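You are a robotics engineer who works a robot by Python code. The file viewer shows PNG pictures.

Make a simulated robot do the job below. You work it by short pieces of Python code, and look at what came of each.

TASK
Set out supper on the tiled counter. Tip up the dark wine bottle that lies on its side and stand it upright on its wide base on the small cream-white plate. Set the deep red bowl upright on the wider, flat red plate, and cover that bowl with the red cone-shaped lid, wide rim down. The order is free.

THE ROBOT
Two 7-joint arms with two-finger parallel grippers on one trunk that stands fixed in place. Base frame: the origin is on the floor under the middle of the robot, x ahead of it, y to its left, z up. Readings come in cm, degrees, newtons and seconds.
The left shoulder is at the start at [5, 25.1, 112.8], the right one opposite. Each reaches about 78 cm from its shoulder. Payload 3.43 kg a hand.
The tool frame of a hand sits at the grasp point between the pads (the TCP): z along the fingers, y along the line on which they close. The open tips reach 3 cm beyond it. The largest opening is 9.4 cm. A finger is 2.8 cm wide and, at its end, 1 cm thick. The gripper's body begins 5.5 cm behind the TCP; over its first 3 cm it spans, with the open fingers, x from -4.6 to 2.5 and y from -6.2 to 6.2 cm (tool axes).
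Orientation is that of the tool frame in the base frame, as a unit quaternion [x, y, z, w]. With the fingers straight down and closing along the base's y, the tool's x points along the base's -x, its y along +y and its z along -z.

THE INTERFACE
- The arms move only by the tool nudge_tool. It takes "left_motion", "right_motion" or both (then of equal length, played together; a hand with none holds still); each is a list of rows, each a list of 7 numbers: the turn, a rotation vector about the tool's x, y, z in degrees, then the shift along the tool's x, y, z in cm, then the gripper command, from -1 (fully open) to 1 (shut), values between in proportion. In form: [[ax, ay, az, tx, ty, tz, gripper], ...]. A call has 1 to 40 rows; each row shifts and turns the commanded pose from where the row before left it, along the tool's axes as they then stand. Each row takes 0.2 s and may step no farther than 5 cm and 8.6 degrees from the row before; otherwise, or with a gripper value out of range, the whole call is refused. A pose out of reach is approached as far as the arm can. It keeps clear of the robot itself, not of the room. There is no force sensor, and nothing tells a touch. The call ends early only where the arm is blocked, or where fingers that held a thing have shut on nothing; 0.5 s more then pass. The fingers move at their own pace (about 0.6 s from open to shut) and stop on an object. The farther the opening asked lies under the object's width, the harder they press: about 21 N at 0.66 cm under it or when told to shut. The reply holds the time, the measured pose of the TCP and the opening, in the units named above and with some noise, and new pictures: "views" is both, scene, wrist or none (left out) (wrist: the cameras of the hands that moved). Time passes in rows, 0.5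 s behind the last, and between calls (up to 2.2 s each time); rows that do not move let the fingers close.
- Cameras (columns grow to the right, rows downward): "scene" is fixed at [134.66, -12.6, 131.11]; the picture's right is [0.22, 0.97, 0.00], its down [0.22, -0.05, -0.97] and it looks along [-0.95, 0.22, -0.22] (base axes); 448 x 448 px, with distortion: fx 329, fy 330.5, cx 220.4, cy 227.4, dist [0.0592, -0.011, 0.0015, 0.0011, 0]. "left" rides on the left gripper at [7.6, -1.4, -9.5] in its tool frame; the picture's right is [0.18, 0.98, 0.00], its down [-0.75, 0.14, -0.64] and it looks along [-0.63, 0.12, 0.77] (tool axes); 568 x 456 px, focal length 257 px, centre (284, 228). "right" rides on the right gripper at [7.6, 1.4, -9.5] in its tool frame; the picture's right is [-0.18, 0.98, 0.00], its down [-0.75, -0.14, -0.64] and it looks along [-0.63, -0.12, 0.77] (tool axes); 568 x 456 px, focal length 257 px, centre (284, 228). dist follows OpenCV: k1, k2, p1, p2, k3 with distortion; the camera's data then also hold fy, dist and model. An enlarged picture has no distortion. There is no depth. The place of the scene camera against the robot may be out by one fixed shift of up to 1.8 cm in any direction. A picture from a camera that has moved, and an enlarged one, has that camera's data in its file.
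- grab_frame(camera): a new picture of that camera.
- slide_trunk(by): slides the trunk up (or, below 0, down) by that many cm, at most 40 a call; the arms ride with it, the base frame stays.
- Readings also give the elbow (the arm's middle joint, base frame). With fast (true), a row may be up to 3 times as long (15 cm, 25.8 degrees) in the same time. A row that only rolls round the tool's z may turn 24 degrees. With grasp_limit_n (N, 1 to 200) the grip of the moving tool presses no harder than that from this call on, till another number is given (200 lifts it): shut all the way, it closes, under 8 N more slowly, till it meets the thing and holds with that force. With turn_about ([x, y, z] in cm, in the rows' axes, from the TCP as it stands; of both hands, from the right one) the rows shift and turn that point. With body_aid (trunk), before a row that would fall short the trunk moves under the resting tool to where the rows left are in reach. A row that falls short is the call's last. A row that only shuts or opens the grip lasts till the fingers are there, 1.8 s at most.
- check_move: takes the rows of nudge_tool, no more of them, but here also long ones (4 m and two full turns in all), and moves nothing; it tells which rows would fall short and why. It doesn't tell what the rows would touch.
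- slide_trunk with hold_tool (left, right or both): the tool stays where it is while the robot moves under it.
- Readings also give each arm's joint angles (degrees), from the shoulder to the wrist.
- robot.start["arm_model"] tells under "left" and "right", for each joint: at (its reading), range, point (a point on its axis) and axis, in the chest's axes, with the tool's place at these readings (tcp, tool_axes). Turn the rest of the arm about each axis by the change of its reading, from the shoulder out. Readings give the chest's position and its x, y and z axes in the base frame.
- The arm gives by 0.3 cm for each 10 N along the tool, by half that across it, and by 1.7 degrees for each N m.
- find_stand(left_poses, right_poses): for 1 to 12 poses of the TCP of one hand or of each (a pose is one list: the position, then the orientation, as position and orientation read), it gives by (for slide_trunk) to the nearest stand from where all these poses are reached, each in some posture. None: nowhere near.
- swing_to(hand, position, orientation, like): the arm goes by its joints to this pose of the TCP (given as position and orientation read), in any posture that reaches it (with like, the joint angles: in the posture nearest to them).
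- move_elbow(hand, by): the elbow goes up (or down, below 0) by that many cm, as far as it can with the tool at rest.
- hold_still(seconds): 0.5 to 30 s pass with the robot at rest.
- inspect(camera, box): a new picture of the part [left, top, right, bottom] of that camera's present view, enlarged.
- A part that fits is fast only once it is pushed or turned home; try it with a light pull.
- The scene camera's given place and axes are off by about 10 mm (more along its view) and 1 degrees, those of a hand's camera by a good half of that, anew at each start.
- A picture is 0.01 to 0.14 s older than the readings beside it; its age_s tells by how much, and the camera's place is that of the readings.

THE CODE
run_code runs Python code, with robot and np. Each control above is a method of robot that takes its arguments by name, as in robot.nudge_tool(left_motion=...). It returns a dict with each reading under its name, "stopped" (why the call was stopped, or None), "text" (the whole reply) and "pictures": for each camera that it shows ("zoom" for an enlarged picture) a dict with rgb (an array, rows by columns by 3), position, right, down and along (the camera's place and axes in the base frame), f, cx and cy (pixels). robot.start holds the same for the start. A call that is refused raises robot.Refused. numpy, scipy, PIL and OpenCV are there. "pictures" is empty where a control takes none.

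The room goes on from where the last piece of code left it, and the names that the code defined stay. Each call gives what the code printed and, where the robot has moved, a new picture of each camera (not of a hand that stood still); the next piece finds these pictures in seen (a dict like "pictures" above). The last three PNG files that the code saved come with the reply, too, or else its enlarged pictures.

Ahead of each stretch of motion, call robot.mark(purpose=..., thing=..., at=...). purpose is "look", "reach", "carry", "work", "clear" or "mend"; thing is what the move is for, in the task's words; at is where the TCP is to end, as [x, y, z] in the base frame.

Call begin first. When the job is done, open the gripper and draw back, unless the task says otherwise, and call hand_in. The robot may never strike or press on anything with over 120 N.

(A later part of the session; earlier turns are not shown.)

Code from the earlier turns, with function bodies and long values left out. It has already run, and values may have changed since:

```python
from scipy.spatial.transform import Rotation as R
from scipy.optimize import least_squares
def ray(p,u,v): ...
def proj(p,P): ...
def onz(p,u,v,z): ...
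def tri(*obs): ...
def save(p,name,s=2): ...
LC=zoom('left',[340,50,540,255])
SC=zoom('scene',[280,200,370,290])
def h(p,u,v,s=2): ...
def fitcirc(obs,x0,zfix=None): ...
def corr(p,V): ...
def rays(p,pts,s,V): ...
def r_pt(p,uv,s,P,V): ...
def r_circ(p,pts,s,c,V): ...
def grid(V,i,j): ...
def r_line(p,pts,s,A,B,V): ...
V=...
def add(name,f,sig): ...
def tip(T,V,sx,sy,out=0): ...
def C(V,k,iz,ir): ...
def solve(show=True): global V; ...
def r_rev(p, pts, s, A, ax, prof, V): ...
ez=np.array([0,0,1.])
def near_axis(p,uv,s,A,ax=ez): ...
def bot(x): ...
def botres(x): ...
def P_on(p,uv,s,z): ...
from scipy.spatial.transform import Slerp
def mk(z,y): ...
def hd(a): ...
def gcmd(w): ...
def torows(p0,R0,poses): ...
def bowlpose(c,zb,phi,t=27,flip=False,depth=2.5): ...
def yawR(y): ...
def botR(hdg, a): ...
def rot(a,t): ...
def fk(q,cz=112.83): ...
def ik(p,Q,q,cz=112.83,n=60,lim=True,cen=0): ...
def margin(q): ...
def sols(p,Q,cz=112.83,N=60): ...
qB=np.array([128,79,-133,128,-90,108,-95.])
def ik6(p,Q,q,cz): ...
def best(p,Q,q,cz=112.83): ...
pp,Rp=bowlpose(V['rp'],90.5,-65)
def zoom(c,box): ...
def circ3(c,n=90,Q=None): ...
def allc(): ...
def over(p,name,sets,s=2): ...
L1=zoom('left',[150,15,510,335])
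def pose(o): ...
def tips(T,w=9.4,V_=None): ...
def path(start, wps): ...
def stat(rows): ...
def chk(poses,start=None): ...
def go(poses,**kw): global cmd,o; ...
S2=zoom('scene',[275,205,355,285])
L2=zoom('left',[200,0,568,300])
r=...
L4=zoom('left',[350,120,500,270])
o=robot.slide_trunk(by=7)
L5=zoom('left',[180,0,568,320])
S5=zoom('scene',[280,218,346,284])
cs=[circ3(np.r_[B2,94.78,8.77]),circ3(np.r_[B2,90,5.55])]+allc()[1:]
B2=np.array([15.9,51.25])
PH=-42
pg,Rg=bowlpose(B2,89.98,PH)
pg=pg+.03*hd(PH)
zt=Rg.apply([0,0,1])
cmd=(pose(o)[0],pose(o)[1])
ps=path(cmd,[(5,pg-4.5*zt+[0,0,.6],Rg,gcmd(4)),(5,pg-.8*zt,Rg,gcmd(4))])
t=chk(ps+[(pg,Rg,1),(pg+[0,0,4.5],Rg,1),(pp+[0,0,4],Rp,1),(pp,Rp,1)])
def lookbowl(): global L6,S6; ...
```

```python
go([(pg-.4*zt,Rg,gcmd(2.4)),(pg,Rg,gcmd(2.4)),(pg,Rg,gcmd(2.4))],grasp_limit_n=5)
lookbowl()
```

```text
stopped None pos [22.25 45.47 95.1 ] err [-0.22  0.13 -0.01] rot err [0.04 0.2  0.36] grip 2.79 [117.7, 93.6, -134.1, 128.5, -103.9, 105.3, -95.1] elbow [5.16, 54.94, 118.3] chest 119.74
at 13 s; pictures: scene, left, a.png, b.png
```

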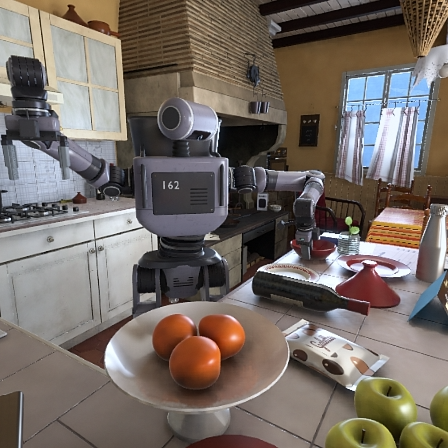

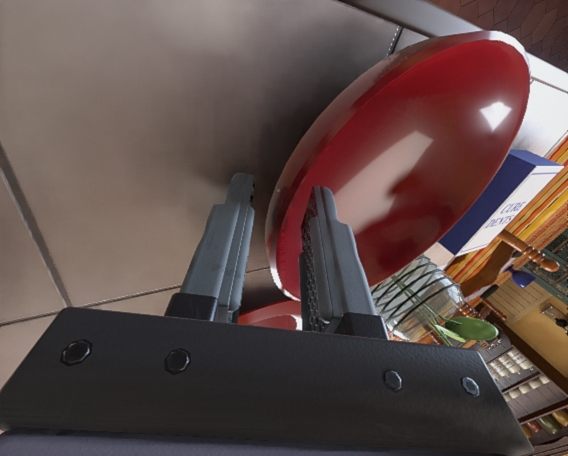

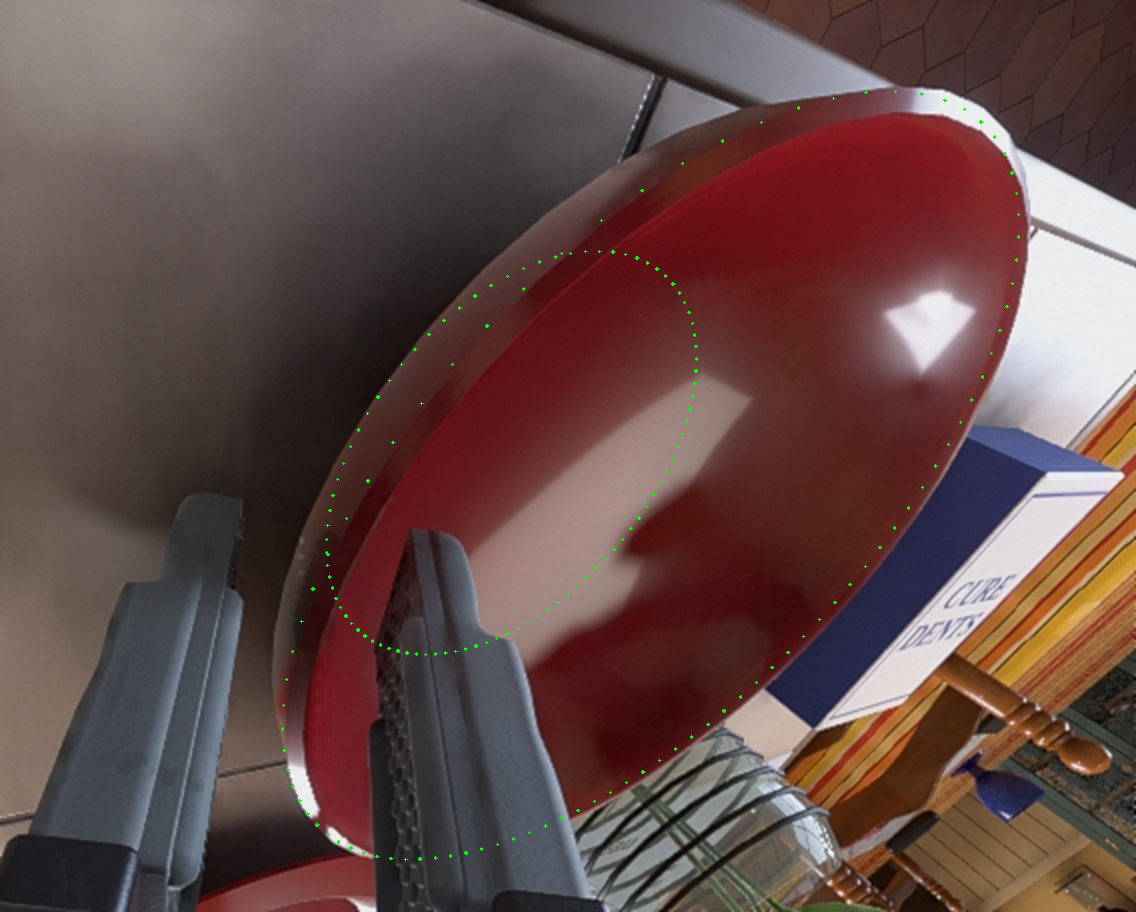

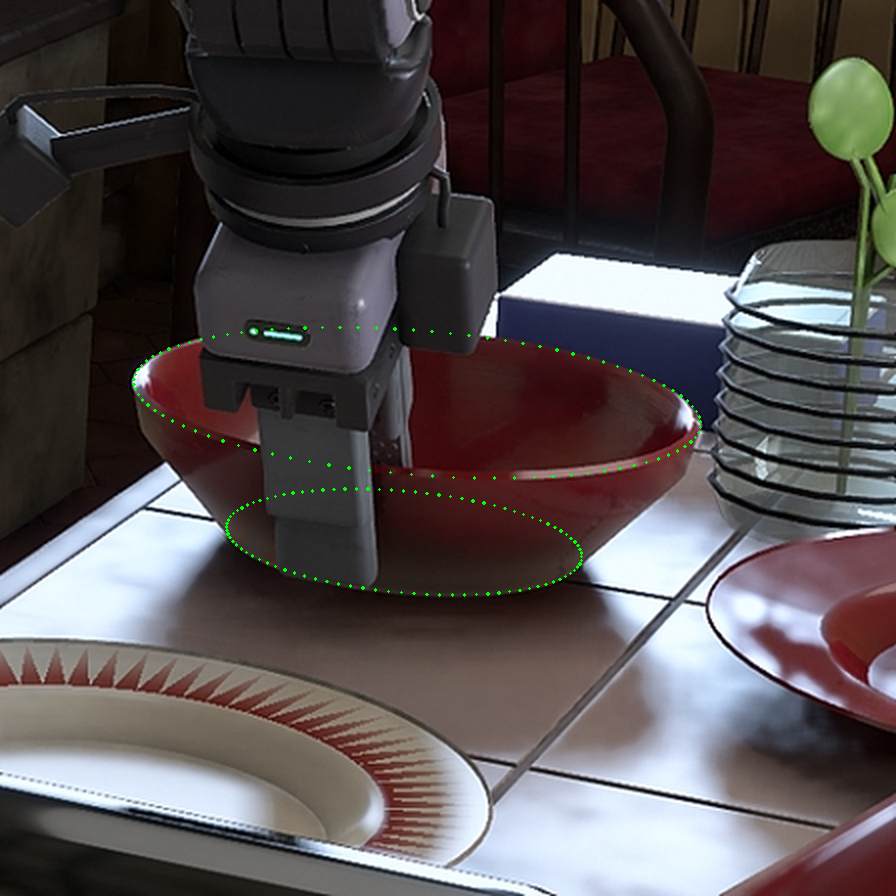

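```python
print(robot.grab_frame(camera='left').get('left_grip_width'))
go([(pg,Rg,1)],grasp_limit_n=5)
print(o['text'])
lookbowl()
```

```text
None
stopped None pos [22.22 45.48 95.11] err [-0.25  0.14  0.  ] rot err [-0.    0.3   0.38] grip 1.22 [117.6, 93.6, -134.1, 128.5, -103.9, 105.4, -95.0] elbow [5.16, 54.94, 118.3] chest 119.74
time_s: 13.9
left_position: [22.22, 45.48, 95.11]
left_orientation: [-0.398, 0.887, 0.214, -0.098]
left_grip_width: 1.22
left_joint angles: [117.6, 93.6, -134.1, 128.5, -103.9, 105.4, -95.0]
left_elbow: [5.16, 54.94, 118.3]
right_position: [48.51, -36.35, 127.21]
right_orientation: [0.002, 1.0, 0.0, 0.0]
right_grip_width: 9.39
right_joint angles: [134.7, 40.6, -116.6, 62.4, -62.9, 109.2, -161.4]
right_elbow: [22.6, -42.72, 136.0]
left joints allow a turn about the tool's z of: [70.0, -260.0]
trunk travel left (down, up): [-41.3, 1.8]
chest position: [-0.02, -0.03, 119.74]
chest axes: [[1.0, 0.0, 0.0002], [0.0, 1.0, 0.0], [-0.0002, 0.0, 1.0]]
at 14 s; pictures: scene, left, a.png, b.png
```

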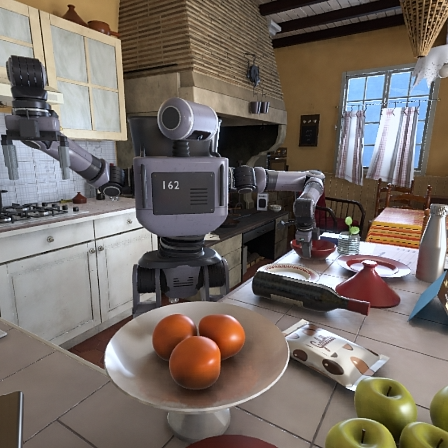

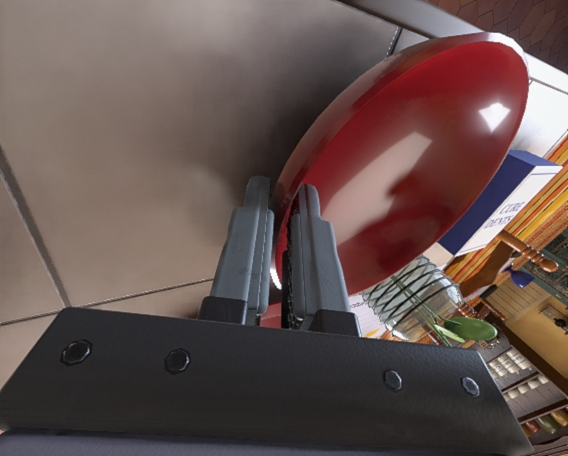

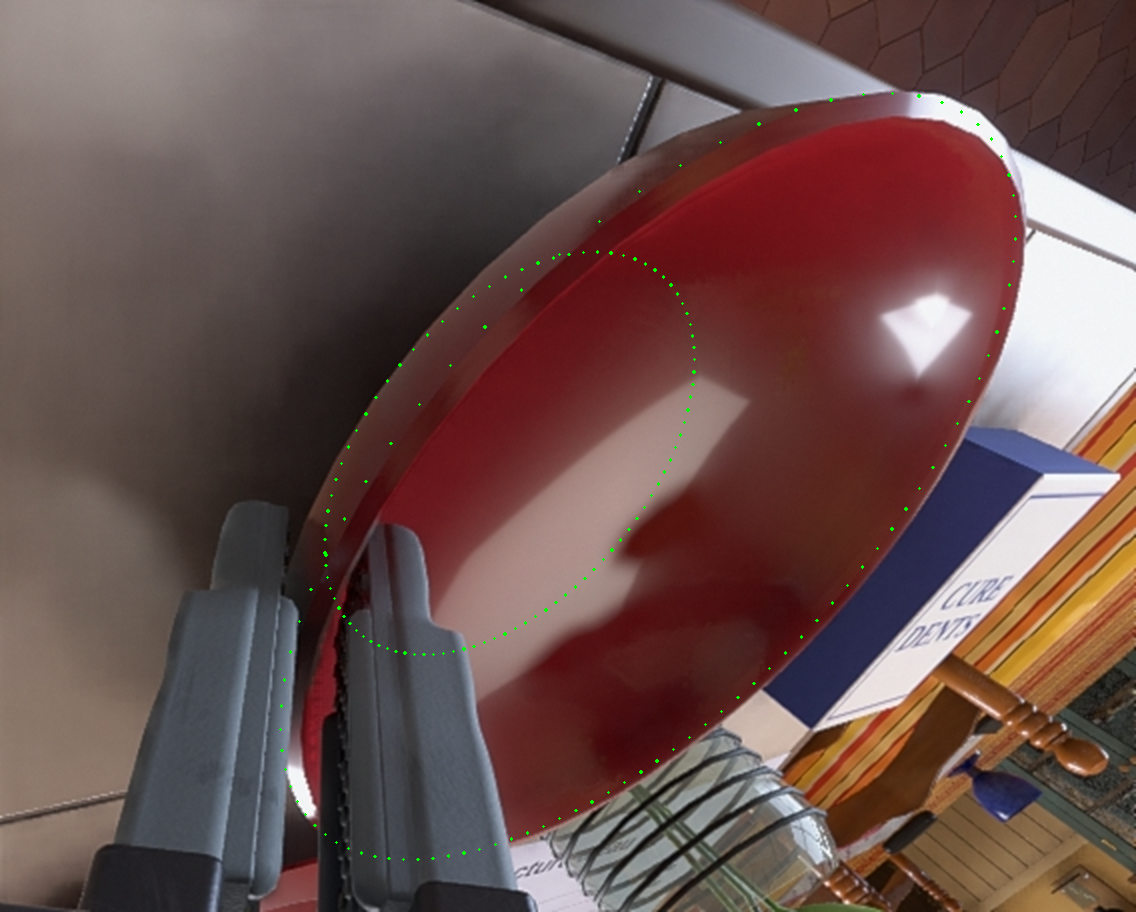

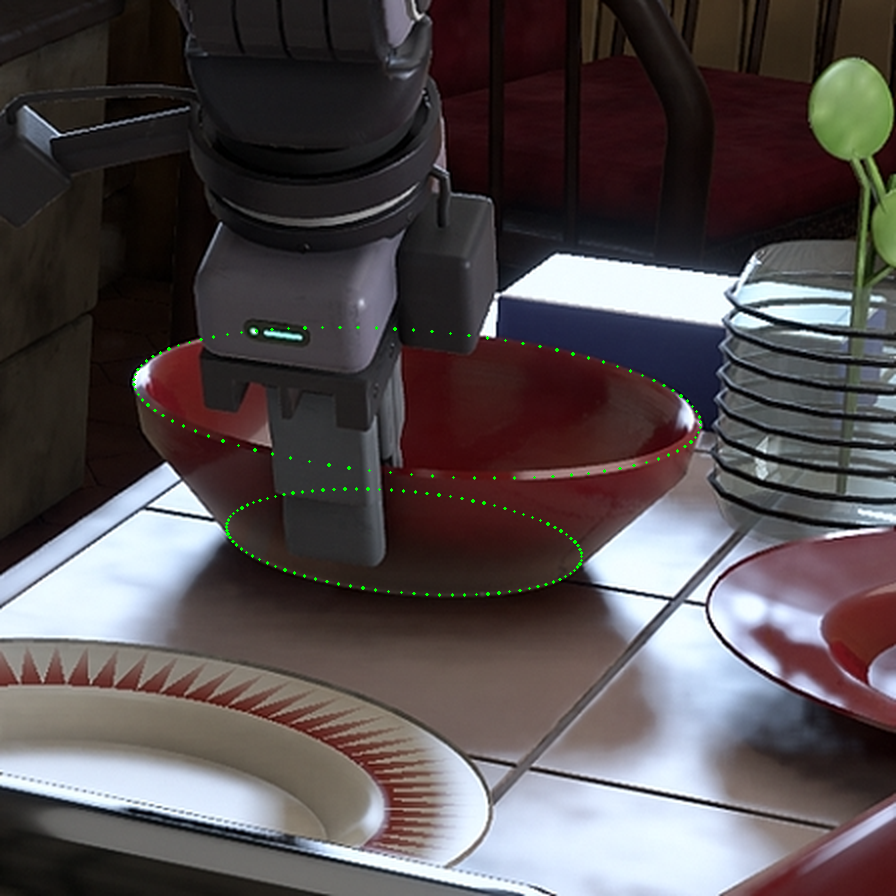

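```python
o=robot.hold_still(seconds=.5);print(o['time_s'],o['left_grip_width'],o['left_position'])
lookbowl()
```

```text
14.4 1.21 [22.23, 45.48, 95.1]
at 14 s; pictures: scene, a.png, b.png
```

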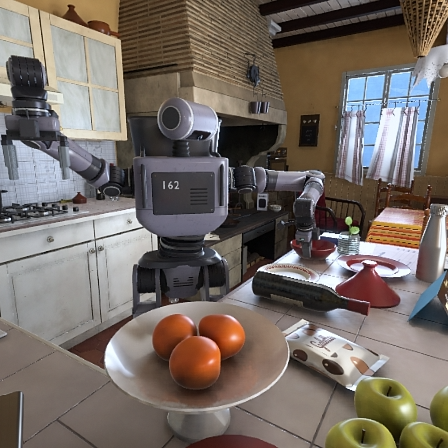

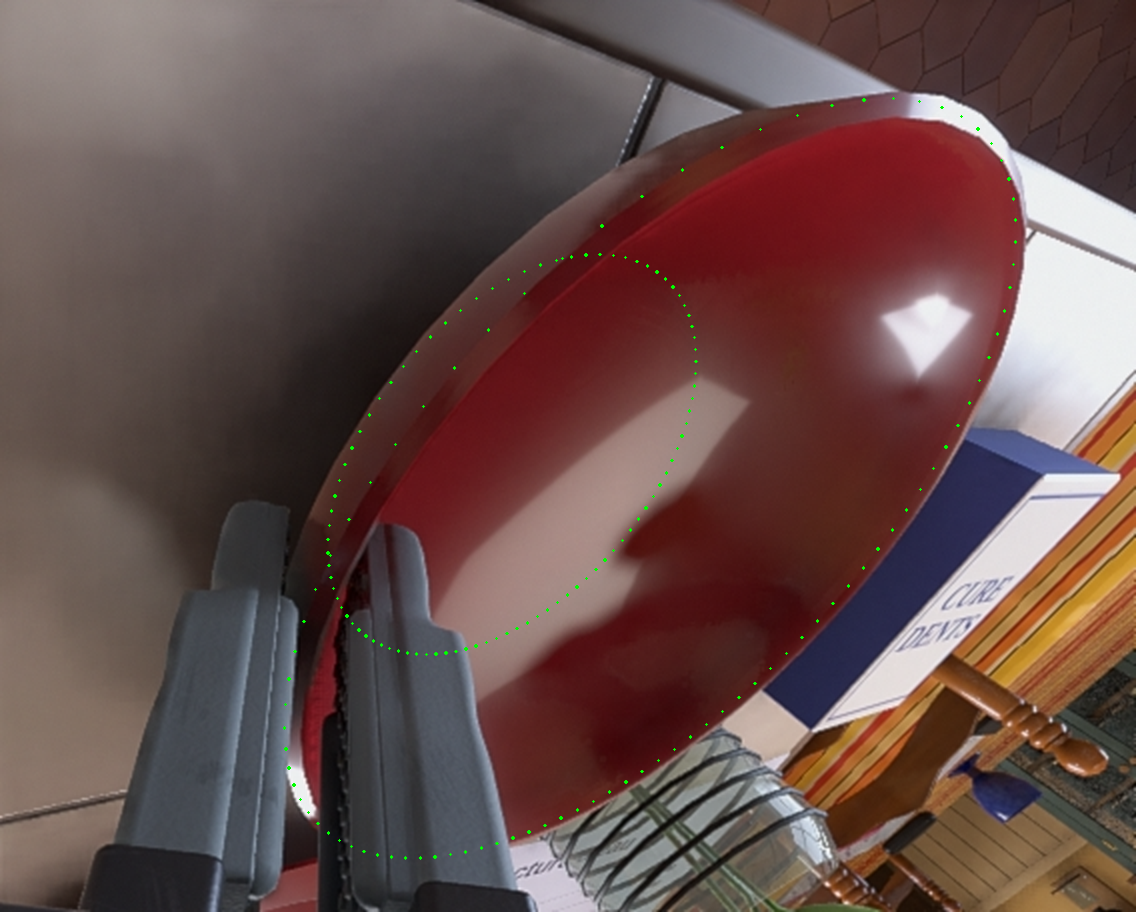

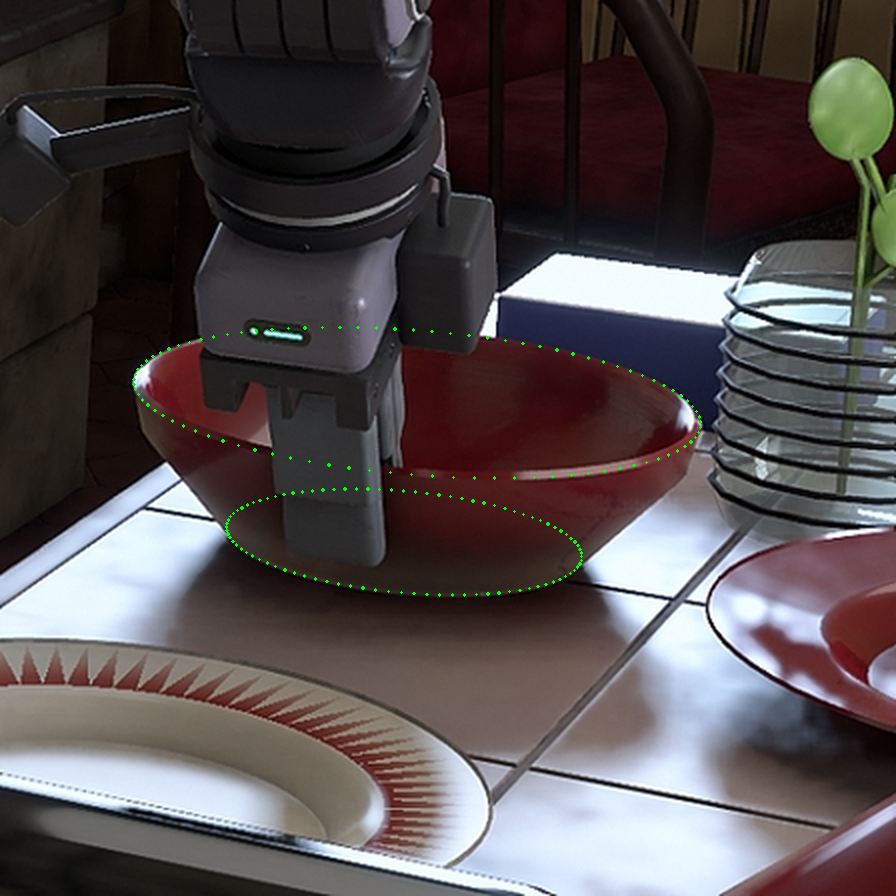

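```python
go([(pg,Rg,1),(pg,Rg,1)],grasp_limit_n=11)
lookbowl()
```

```text
stopped None pos [22.26 45.43 95.12] err [-0.21  0.09  0.01] rot err [0.04 0.2  0.36] grip 1.16 [117.4, 93.6, -133.8, 128.6, -103.9, 105.3, -94.8] elbow [5.06, 54.76, 118.24] chest 119.74
at 16 s; pictures: scene, a.png, b.png
```

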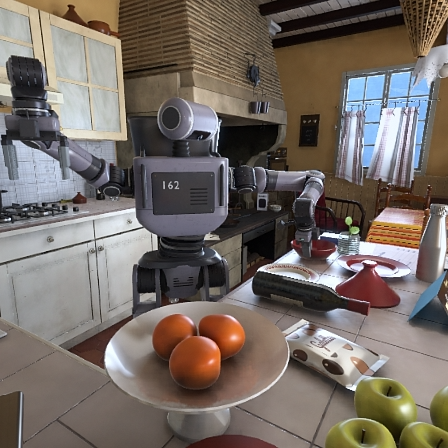

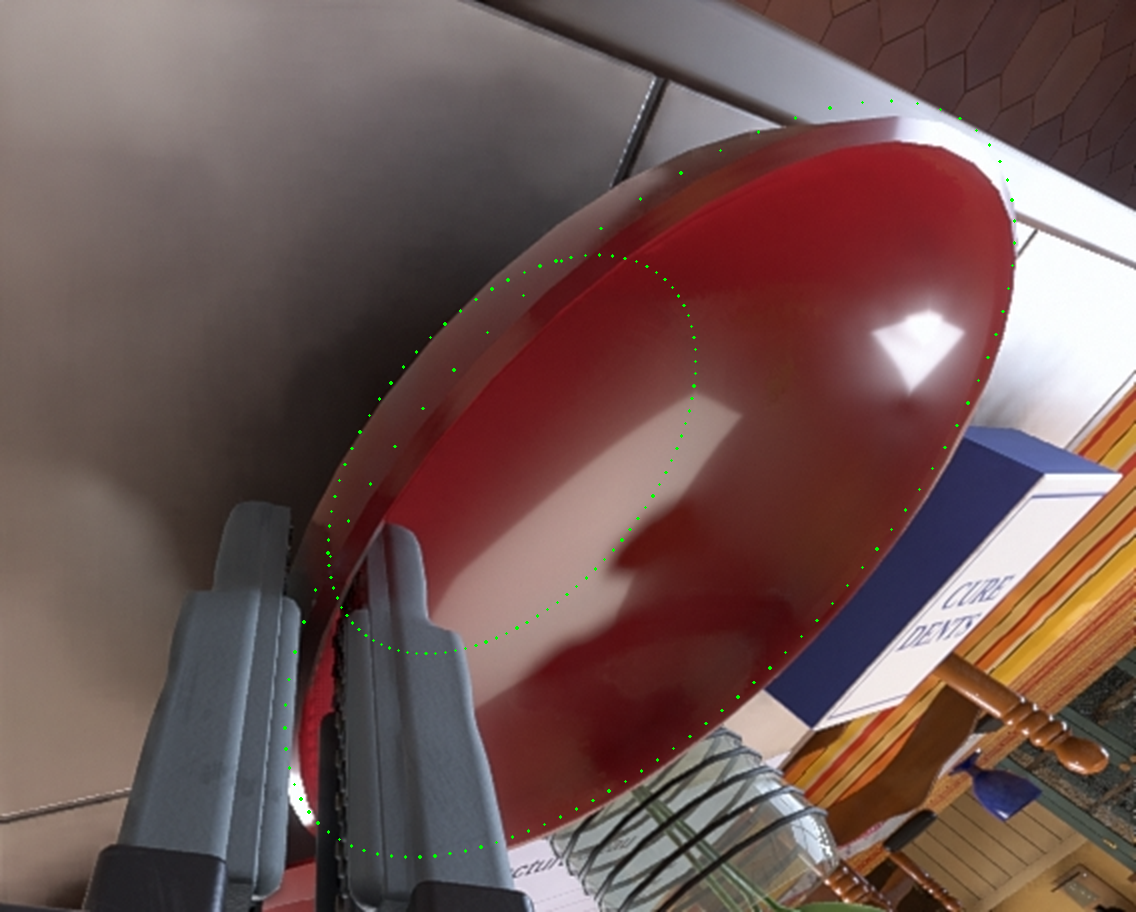

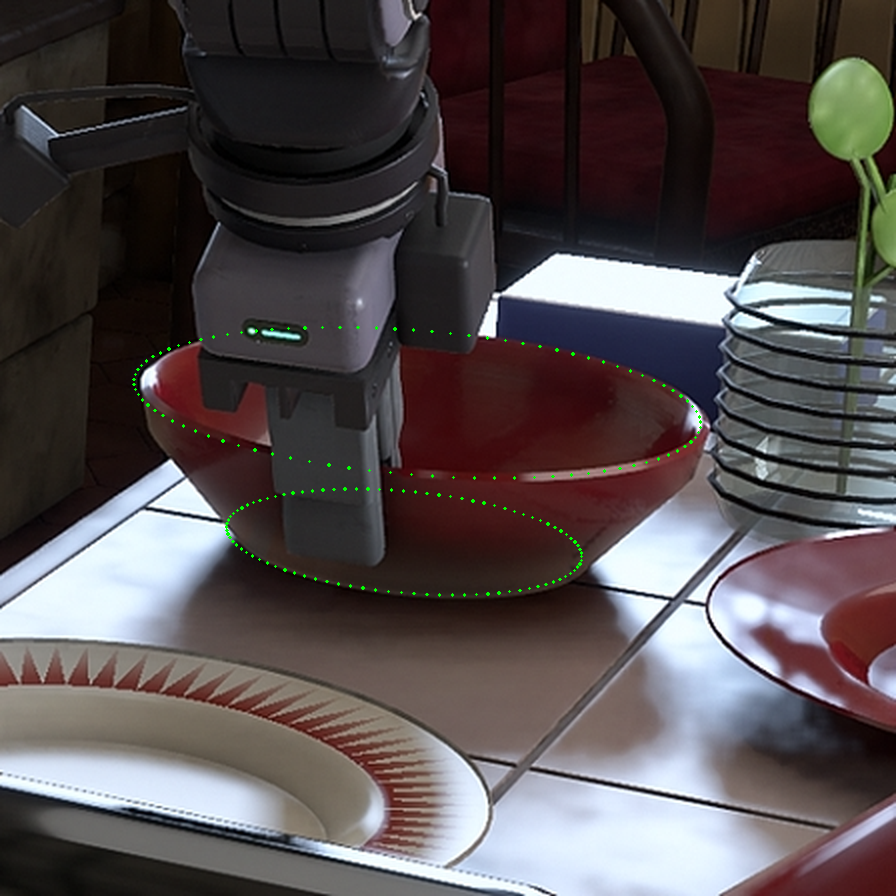

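```python
robot.mark(purpose='carry',thing='deep red bowl',at=pp.round(1).tolist())
go([(pg,Rg,1)],grasp_limit_n=17)
Tg=pose(o)
if o['left_grip_width']>.7:
    go(path(cmd,[(5,pg+[0,0,2.5],Rg,1)]))
L7=zoom('left',[180,0,568,320]);S7=zoom('scene',[280,212,352,284])
cs=[circ3(np.r_[B2+[.2,.2],97.28,8.77]),circ3(np.r_[B2+[.2,.2],92.5,5.55])]
over(L7,'a.png',cs);over(S7,'b.png',cs,3)
```

```text
stopped None pos [22.26 45.42 95.1 ] err [-0.21  0.08 -0.01] rot err [0.04 0.2  0.36] grip 1.15 [117.3, 93.5, -133.8, 128.7, -104.0, 105.3, -94.7] elbow [5.06, 54.76, 118.24] chest 119.73
stopped None pos [22.55 45.37 97.54] err [ 0.08  0.03 -0.07] rot err [-0.21 -0.07  0.47] grip 1.08 [111.7, 94.6, -122.5, 129.6, -100.9, 109.6, -96.0] elbow [4.69, 54.76, 118.5] chest 119.76
at 17 s; pictures: scene, left, a.png, b.png
```

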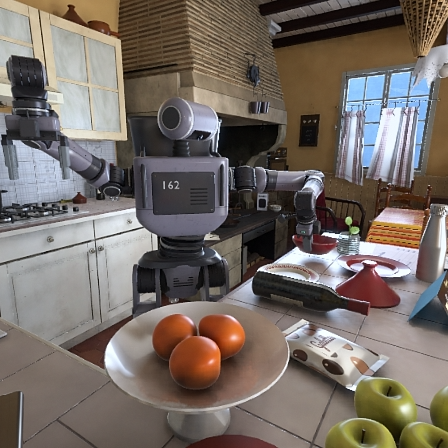

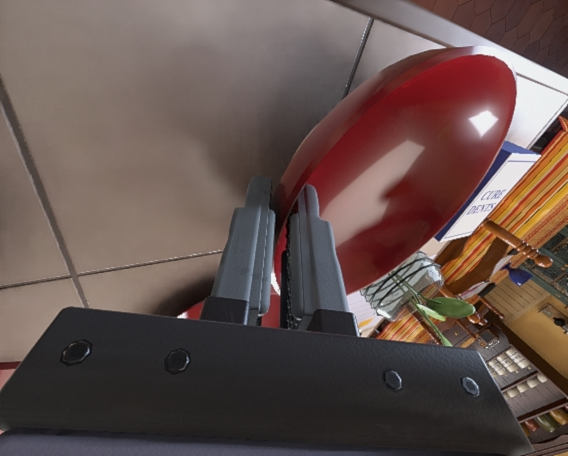

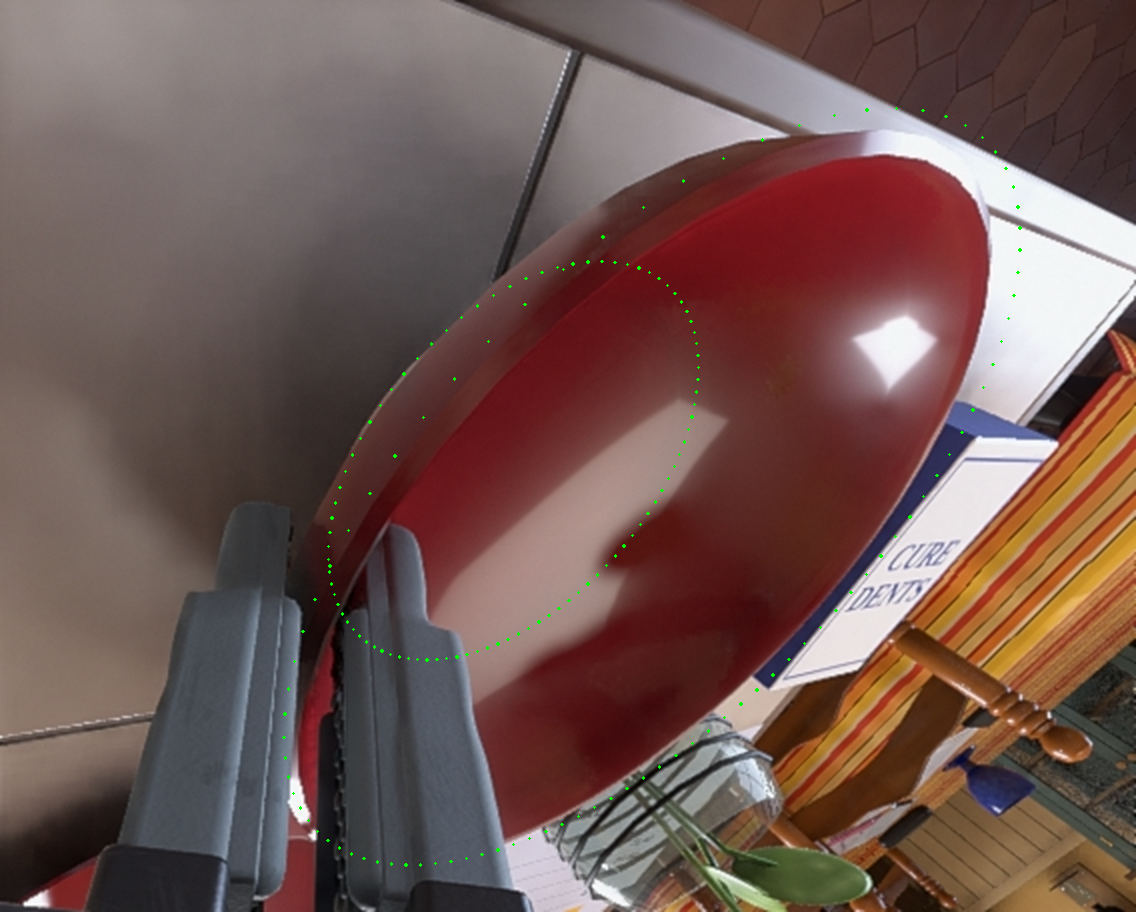

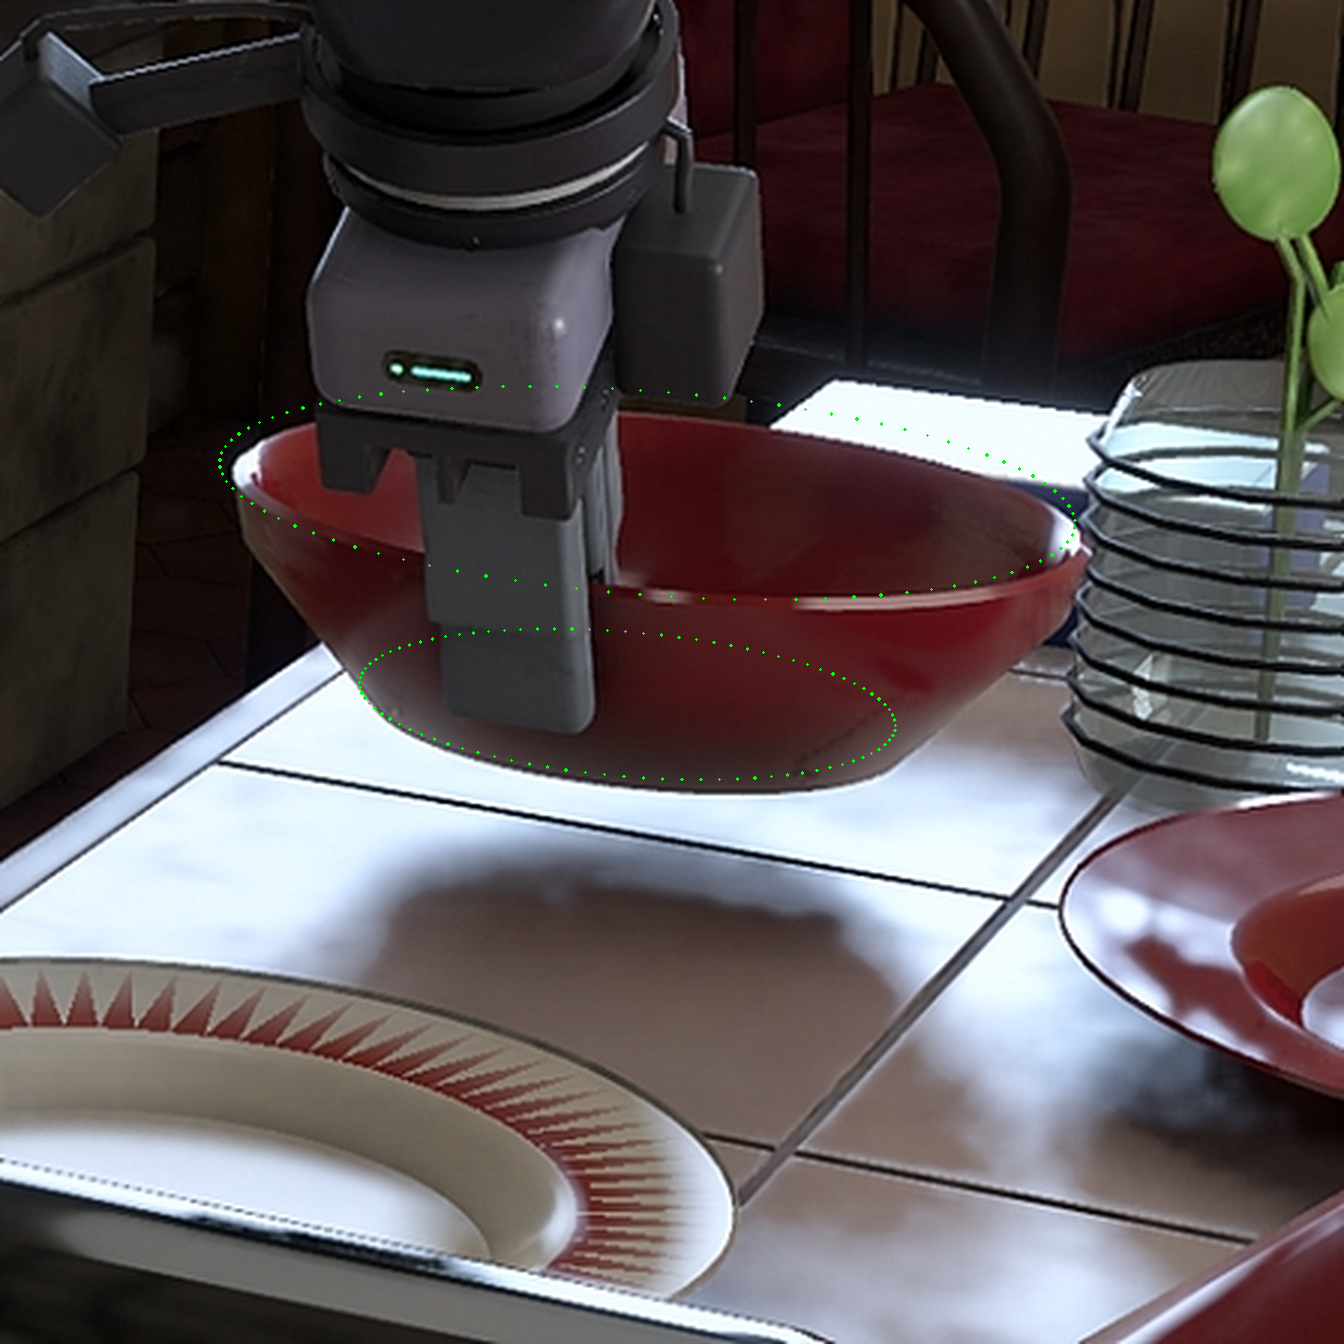

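```python
def r_circ3(p,pts,s,c,n,rad):
    o_,d=rays(p,pts,s,V); X=o_+d*(((c-o_)@n)/(d@n))[:,None]; e=X-c; r=np.linalg.norm(e,axis=1); dn=(d*e).sum(1)/r
    return (r-rad)*np.abs(d@n)/np.hypot(d@n,dn)
def nrm(x): n=np.array([x[0],x[1],1.]);return n/np.linalg.norm(n)
def f(x):
    n=nrm(x[3:]);c=x[:3]
    return np.r_[r_circ3(S7,[(231,470),(260,440),(310,422),(640,412),(770,428),(900,457),(1020,497),(1090,553),(1040,588),(930,607),(800,610),(670,602),(400,561),(290,524)],3,c+4.8*n,n,8.77),
      r_circ3(S7,[(400,733),(480,763),(600,786),(720,794),(820,790),(880,775)],3,c,n,5.55),
      r_circ3(L7,[(880,130),(945,150),(983,195),(990,250),(975,350),(930,465),(850,580),(740,690),(620,778),(510,837)],2,c+4.8*n,n,8.77)]
r=least_squares(f,[16.3,51.5,92.2,0,0]);print(r.x.round(3),r.fun.round(2))
T=pose(o);cb=T[1].inv().apply(r.x[:3]-T[0]);nb=T[1].inv().apply(nrm(r.x[3:]));print(cb,nb)
def tri2(*obs):
    A_=np.zeros((3,3));b=np.zeros(3);rs=[]
    for p,uv,s in obs:
        o_,d=rays(p,[uv],s,V);d=d[0];M=np.eye(3)-np.outer(d,d);A_+=M;b+=M@o_;rs.append((o_,d))
    P=np.linalg.solve(A_,b);return P.round(2),[round(float(np.linalg.norm(np.cross(P-a,d))),2) for a,d in rs]
print('stem foot',tri2((L1,(920,537),2),(SC,(678,515),2),(LC,(950,294),2)))
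print('leaf',tri2((L5,(870,660),2),(SC,(745,300),2)),tri2((L5,(930,745),2),(SC,(685,205),2)))
def align(a,b):
    v=np.cross(a,b);return R.from_rotvec(v/np.linalg.norm(v)*np.arctan2(np.linalg.norm(v),a@b))
Rp=bowlpose(V['rp'],90.5,-62)[1];Rp=align(Rp.apply(nb),ez)*Rp
pp=np.r_[V['rp'][:2],90.51]-Rp.apply(cb);print(pp,np.degrees(np.arccos(-Rp.apply(ez)[2])))
for w in (1.1,2.4):
    e=pp+Rp.apply([[x,-w/2-1,3] for x in(-1.4,0,1.4)])-np.r_[V['rp'][:2],0];print(w,np.linalg.norm(e[:,:2],axis=1).round(2),e[:,2].round(2))
Rm=Slerp([0,1],R.concatenate([Rg,Rp]))(.4)
ps=path(cmd,[(8,np.array([27.5,52.5,94.2])-Rm.apply(cb),Rm,1),(8,pp+[0,0,3.2],Rp,1),(3,pp+[0,0,1.3],Rp,1)])
chk(ps)
print(min(np.linalg.norm((p+Q.apply(cb))[:2]-[16.8,66.7]) for p,Q,g in ps))
```

```text
[16.244 51.611 92.151 -0.005  0.024] [ 0.05 -0.03 -0.01 -0.05 -0.08 -0.16 -0.18  0.06  0.03 -0.01 -0.04 -0.07 -0.01  0.02  0.05  0.03  0.   -0.01  0.02  0.03  0.03 -0.01 -0.   -0.04  0.    0.17
  0.22  0.14  0.03  0.06]
[-0.50111233  5.47613115  8.80446429] [-0.01218051  0.46860412 -0.8833243 ]
stem foot (array([17.33, 66.16, 90.94]), [0.14, 0.12, 0.04])
leaf (array([16.32, 69.06, 99.98]), [0.24, 0.24]) (array([ 18.21,  64.59, 104.45]), [0.18, 0.18])
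[39.41033642 55.17004548 95.71495583] 27.953990923137155
1.1 [8.97 8.94 9.13] [92.36 92.34 92.32]
2.4 [9.54 9.52 9.69] [92.05 92.03 92.02]
(19, np.float64(2.0), np.float64(2.1)) every row is in reach
14.971335522441903
at 17 s; pictures: scene
```

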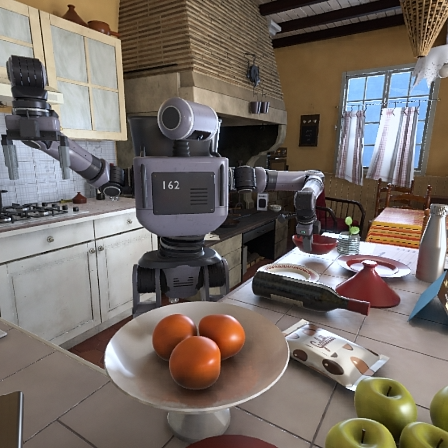

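```python
ps=path(cmd,[(8,np.array([27.5,51.9,94.2])-Rm.apply(cb),Rm,1),(8,pp+[0,0,3.2],Rp,1),(3,pp+[0,0,1.3],Rp,1)])
robot.mark(purpose='carry',thing='deep red bowl',at=pp.round(1).tolist())
go(ps)
def heldbowl(T):
    Q=align(ez+1e-9*hd(0),T[1].apply(nb));c=T[0]+T[1].apply(cb)
    return [circ3(np.r_[c+Q.apply([0,0,4.8]),8.77],Q=Q),circ3(np.r_[c,5.55],Q=Q)]
L8=zoom('left',[180,0,568,320]);S8=zoom('scene',[330,220,416,306])
over(L8,'a.png',heldbowl(pose(o))+allc()[1:3]);over(S8,'b.png',heldbowl(pose(o))+allc()[1:3],3)
```

```text
stopped None pos [39.31 55.45 96.99] err [-0.1   0.28 -0.02] rot err [-0.02  0.21  0.27] grip 1.08 [103.4, 71.4, -118.6, 88.5, -105.5, 93.9, -134.1] elbow [16.25, 52.85, 121.48] chest 119.76
at 22 s; pictures: scene, left, a.png, b.png
```

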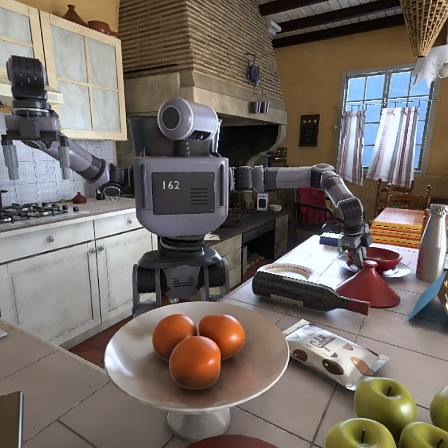

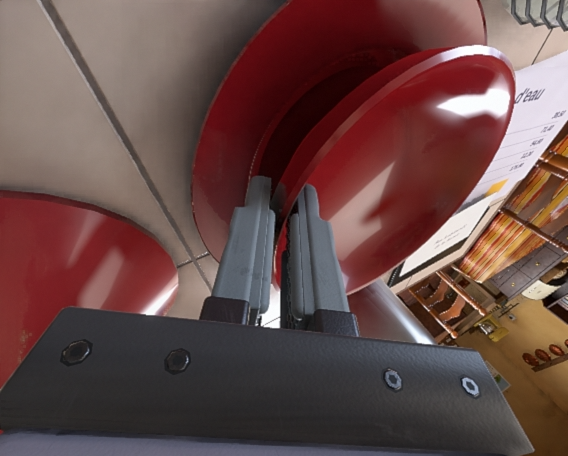

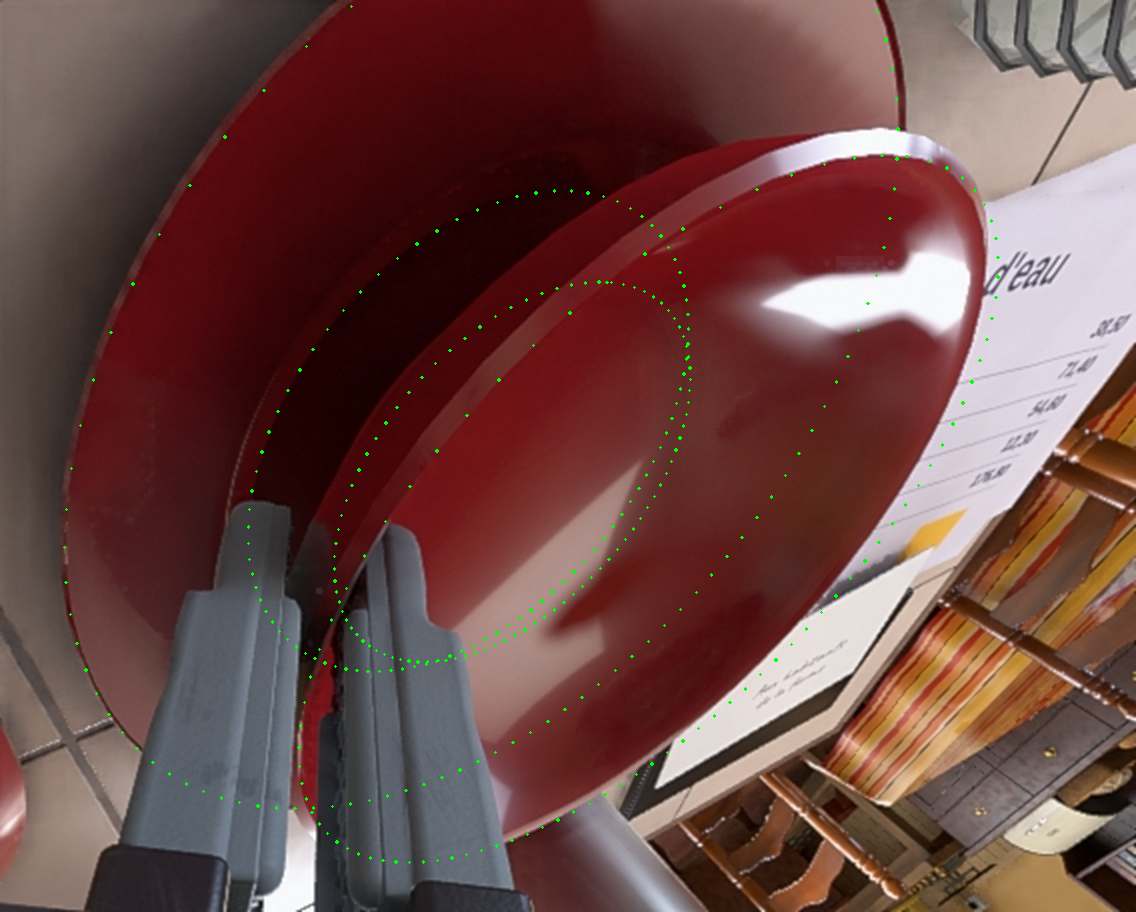

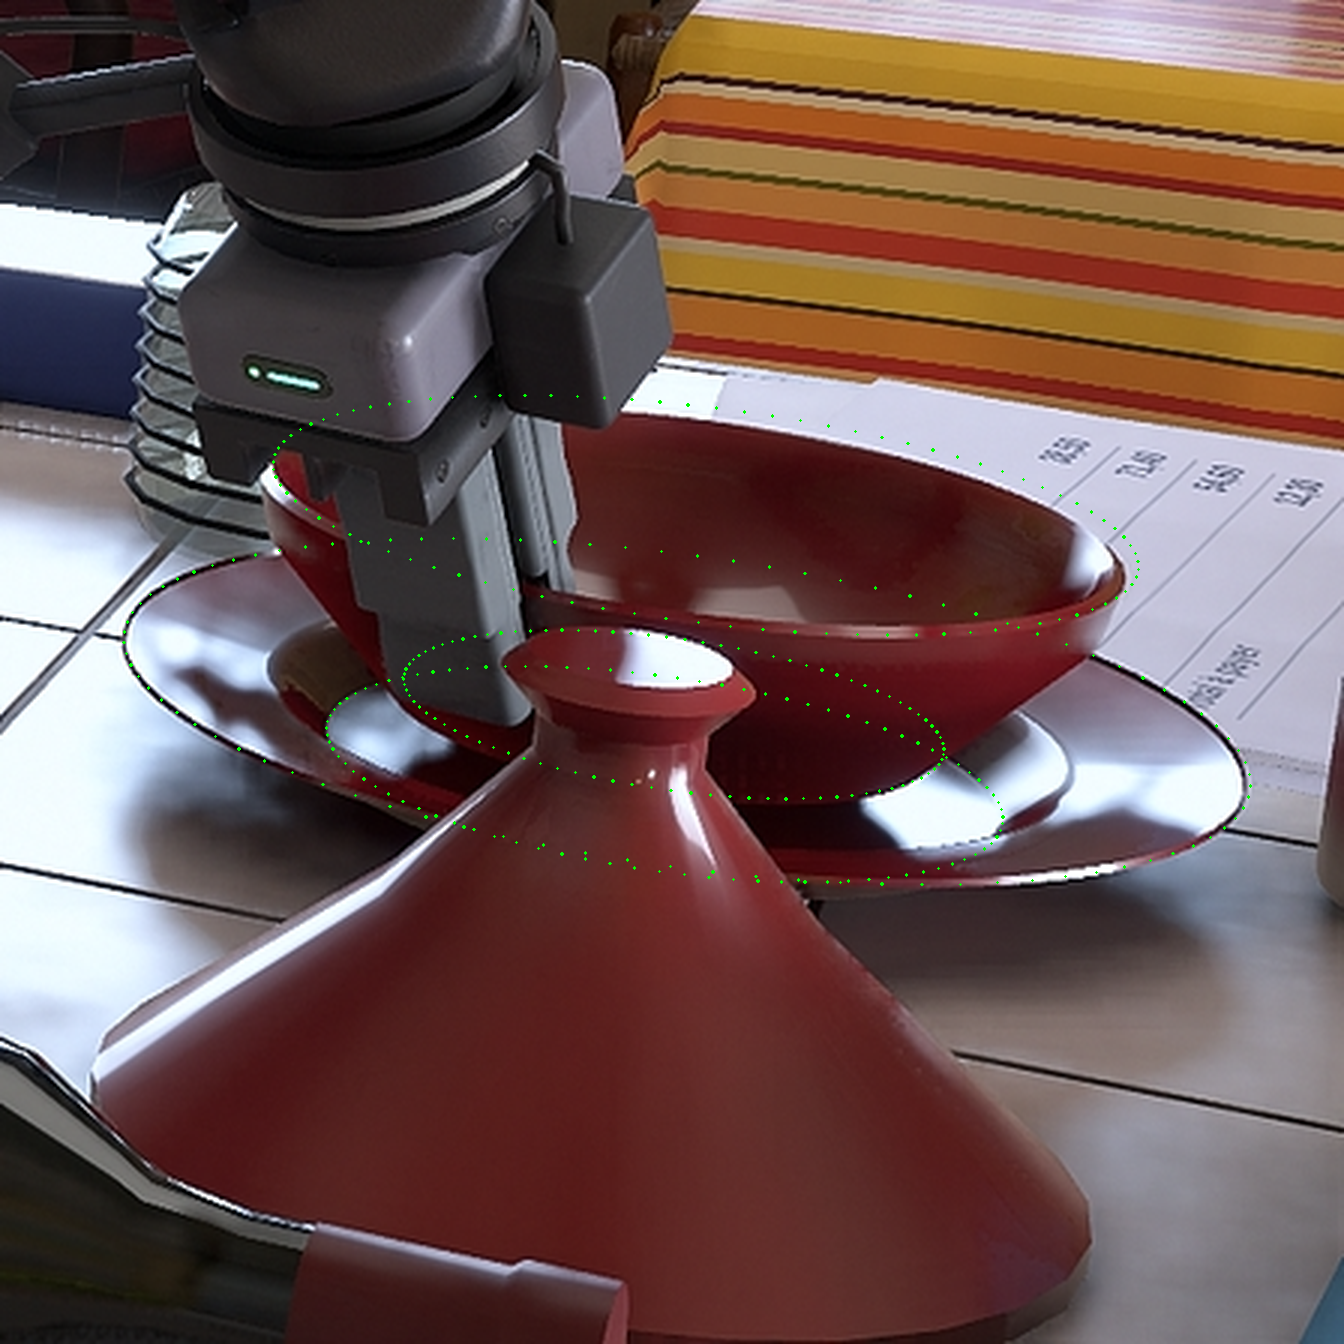

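```python
pd=pp+[0.1,0,-.06];zt=Rp.apply(ez)
go(path(cmd,[(4,pd,Rp,1)]))
robot.mark(purpose='clear',thing='deep red bowl',at=(pd-4*zt).round(1).tolist())
go([(pd,Rp,gcmd(2.3))],grasp_limit_n=200)
K=np.r_[V['lid'][:2],101.2];RK=yawR(90)
Rm=Slerp([0,1],R.concatenate([Rp,RK]))(.4)
ps=path(cmd,[(4,pd-3.6*zt+[0,0,.3],Rp,gcmd(2.3)),(5,np.array([44.5,52,105.5]),Rm,gcmd(7)),(7,K+[0,0,3.5],RK,gcmd(7))])
t=chk(ps)
L8=zoom('left',[180,0,568,320]);S8=zoom('scene',[330,220,416,306])
cs=[circ3(np.r_[V['rp'][:2],95.31,8.77])]+allc()[1:3]
over(L8,'a.png',cs);over(S8,'b.png',cs,2)
```

```text
stopped None pos [39.45 55.36 95.73] err [-0.06  0.19  0.08] rot err [0.52 0.49 0.18] grip 1.08 [101.5, 70.3, -119.1, 87.4, -105.8, 92.1, -133.3] elbow [16.48, 52.66, 121.48] chest 119.76
stopped None pos [39.45 55.38 95.78] err [-0.06  0.21  0.13] rot err [ 0.04 -0.01  0.21] grip 2.32 [101.6, 70.8, -118.8, 87.5, -105.6, 91.7, -133.7] elbow [16.48, 52.57, 121.21] chest 119.76
(16, np.float64(7.3), np.float64(1.9)) every row is in reach
at 24 s; pictures: scene, left, a.png, b.png
```

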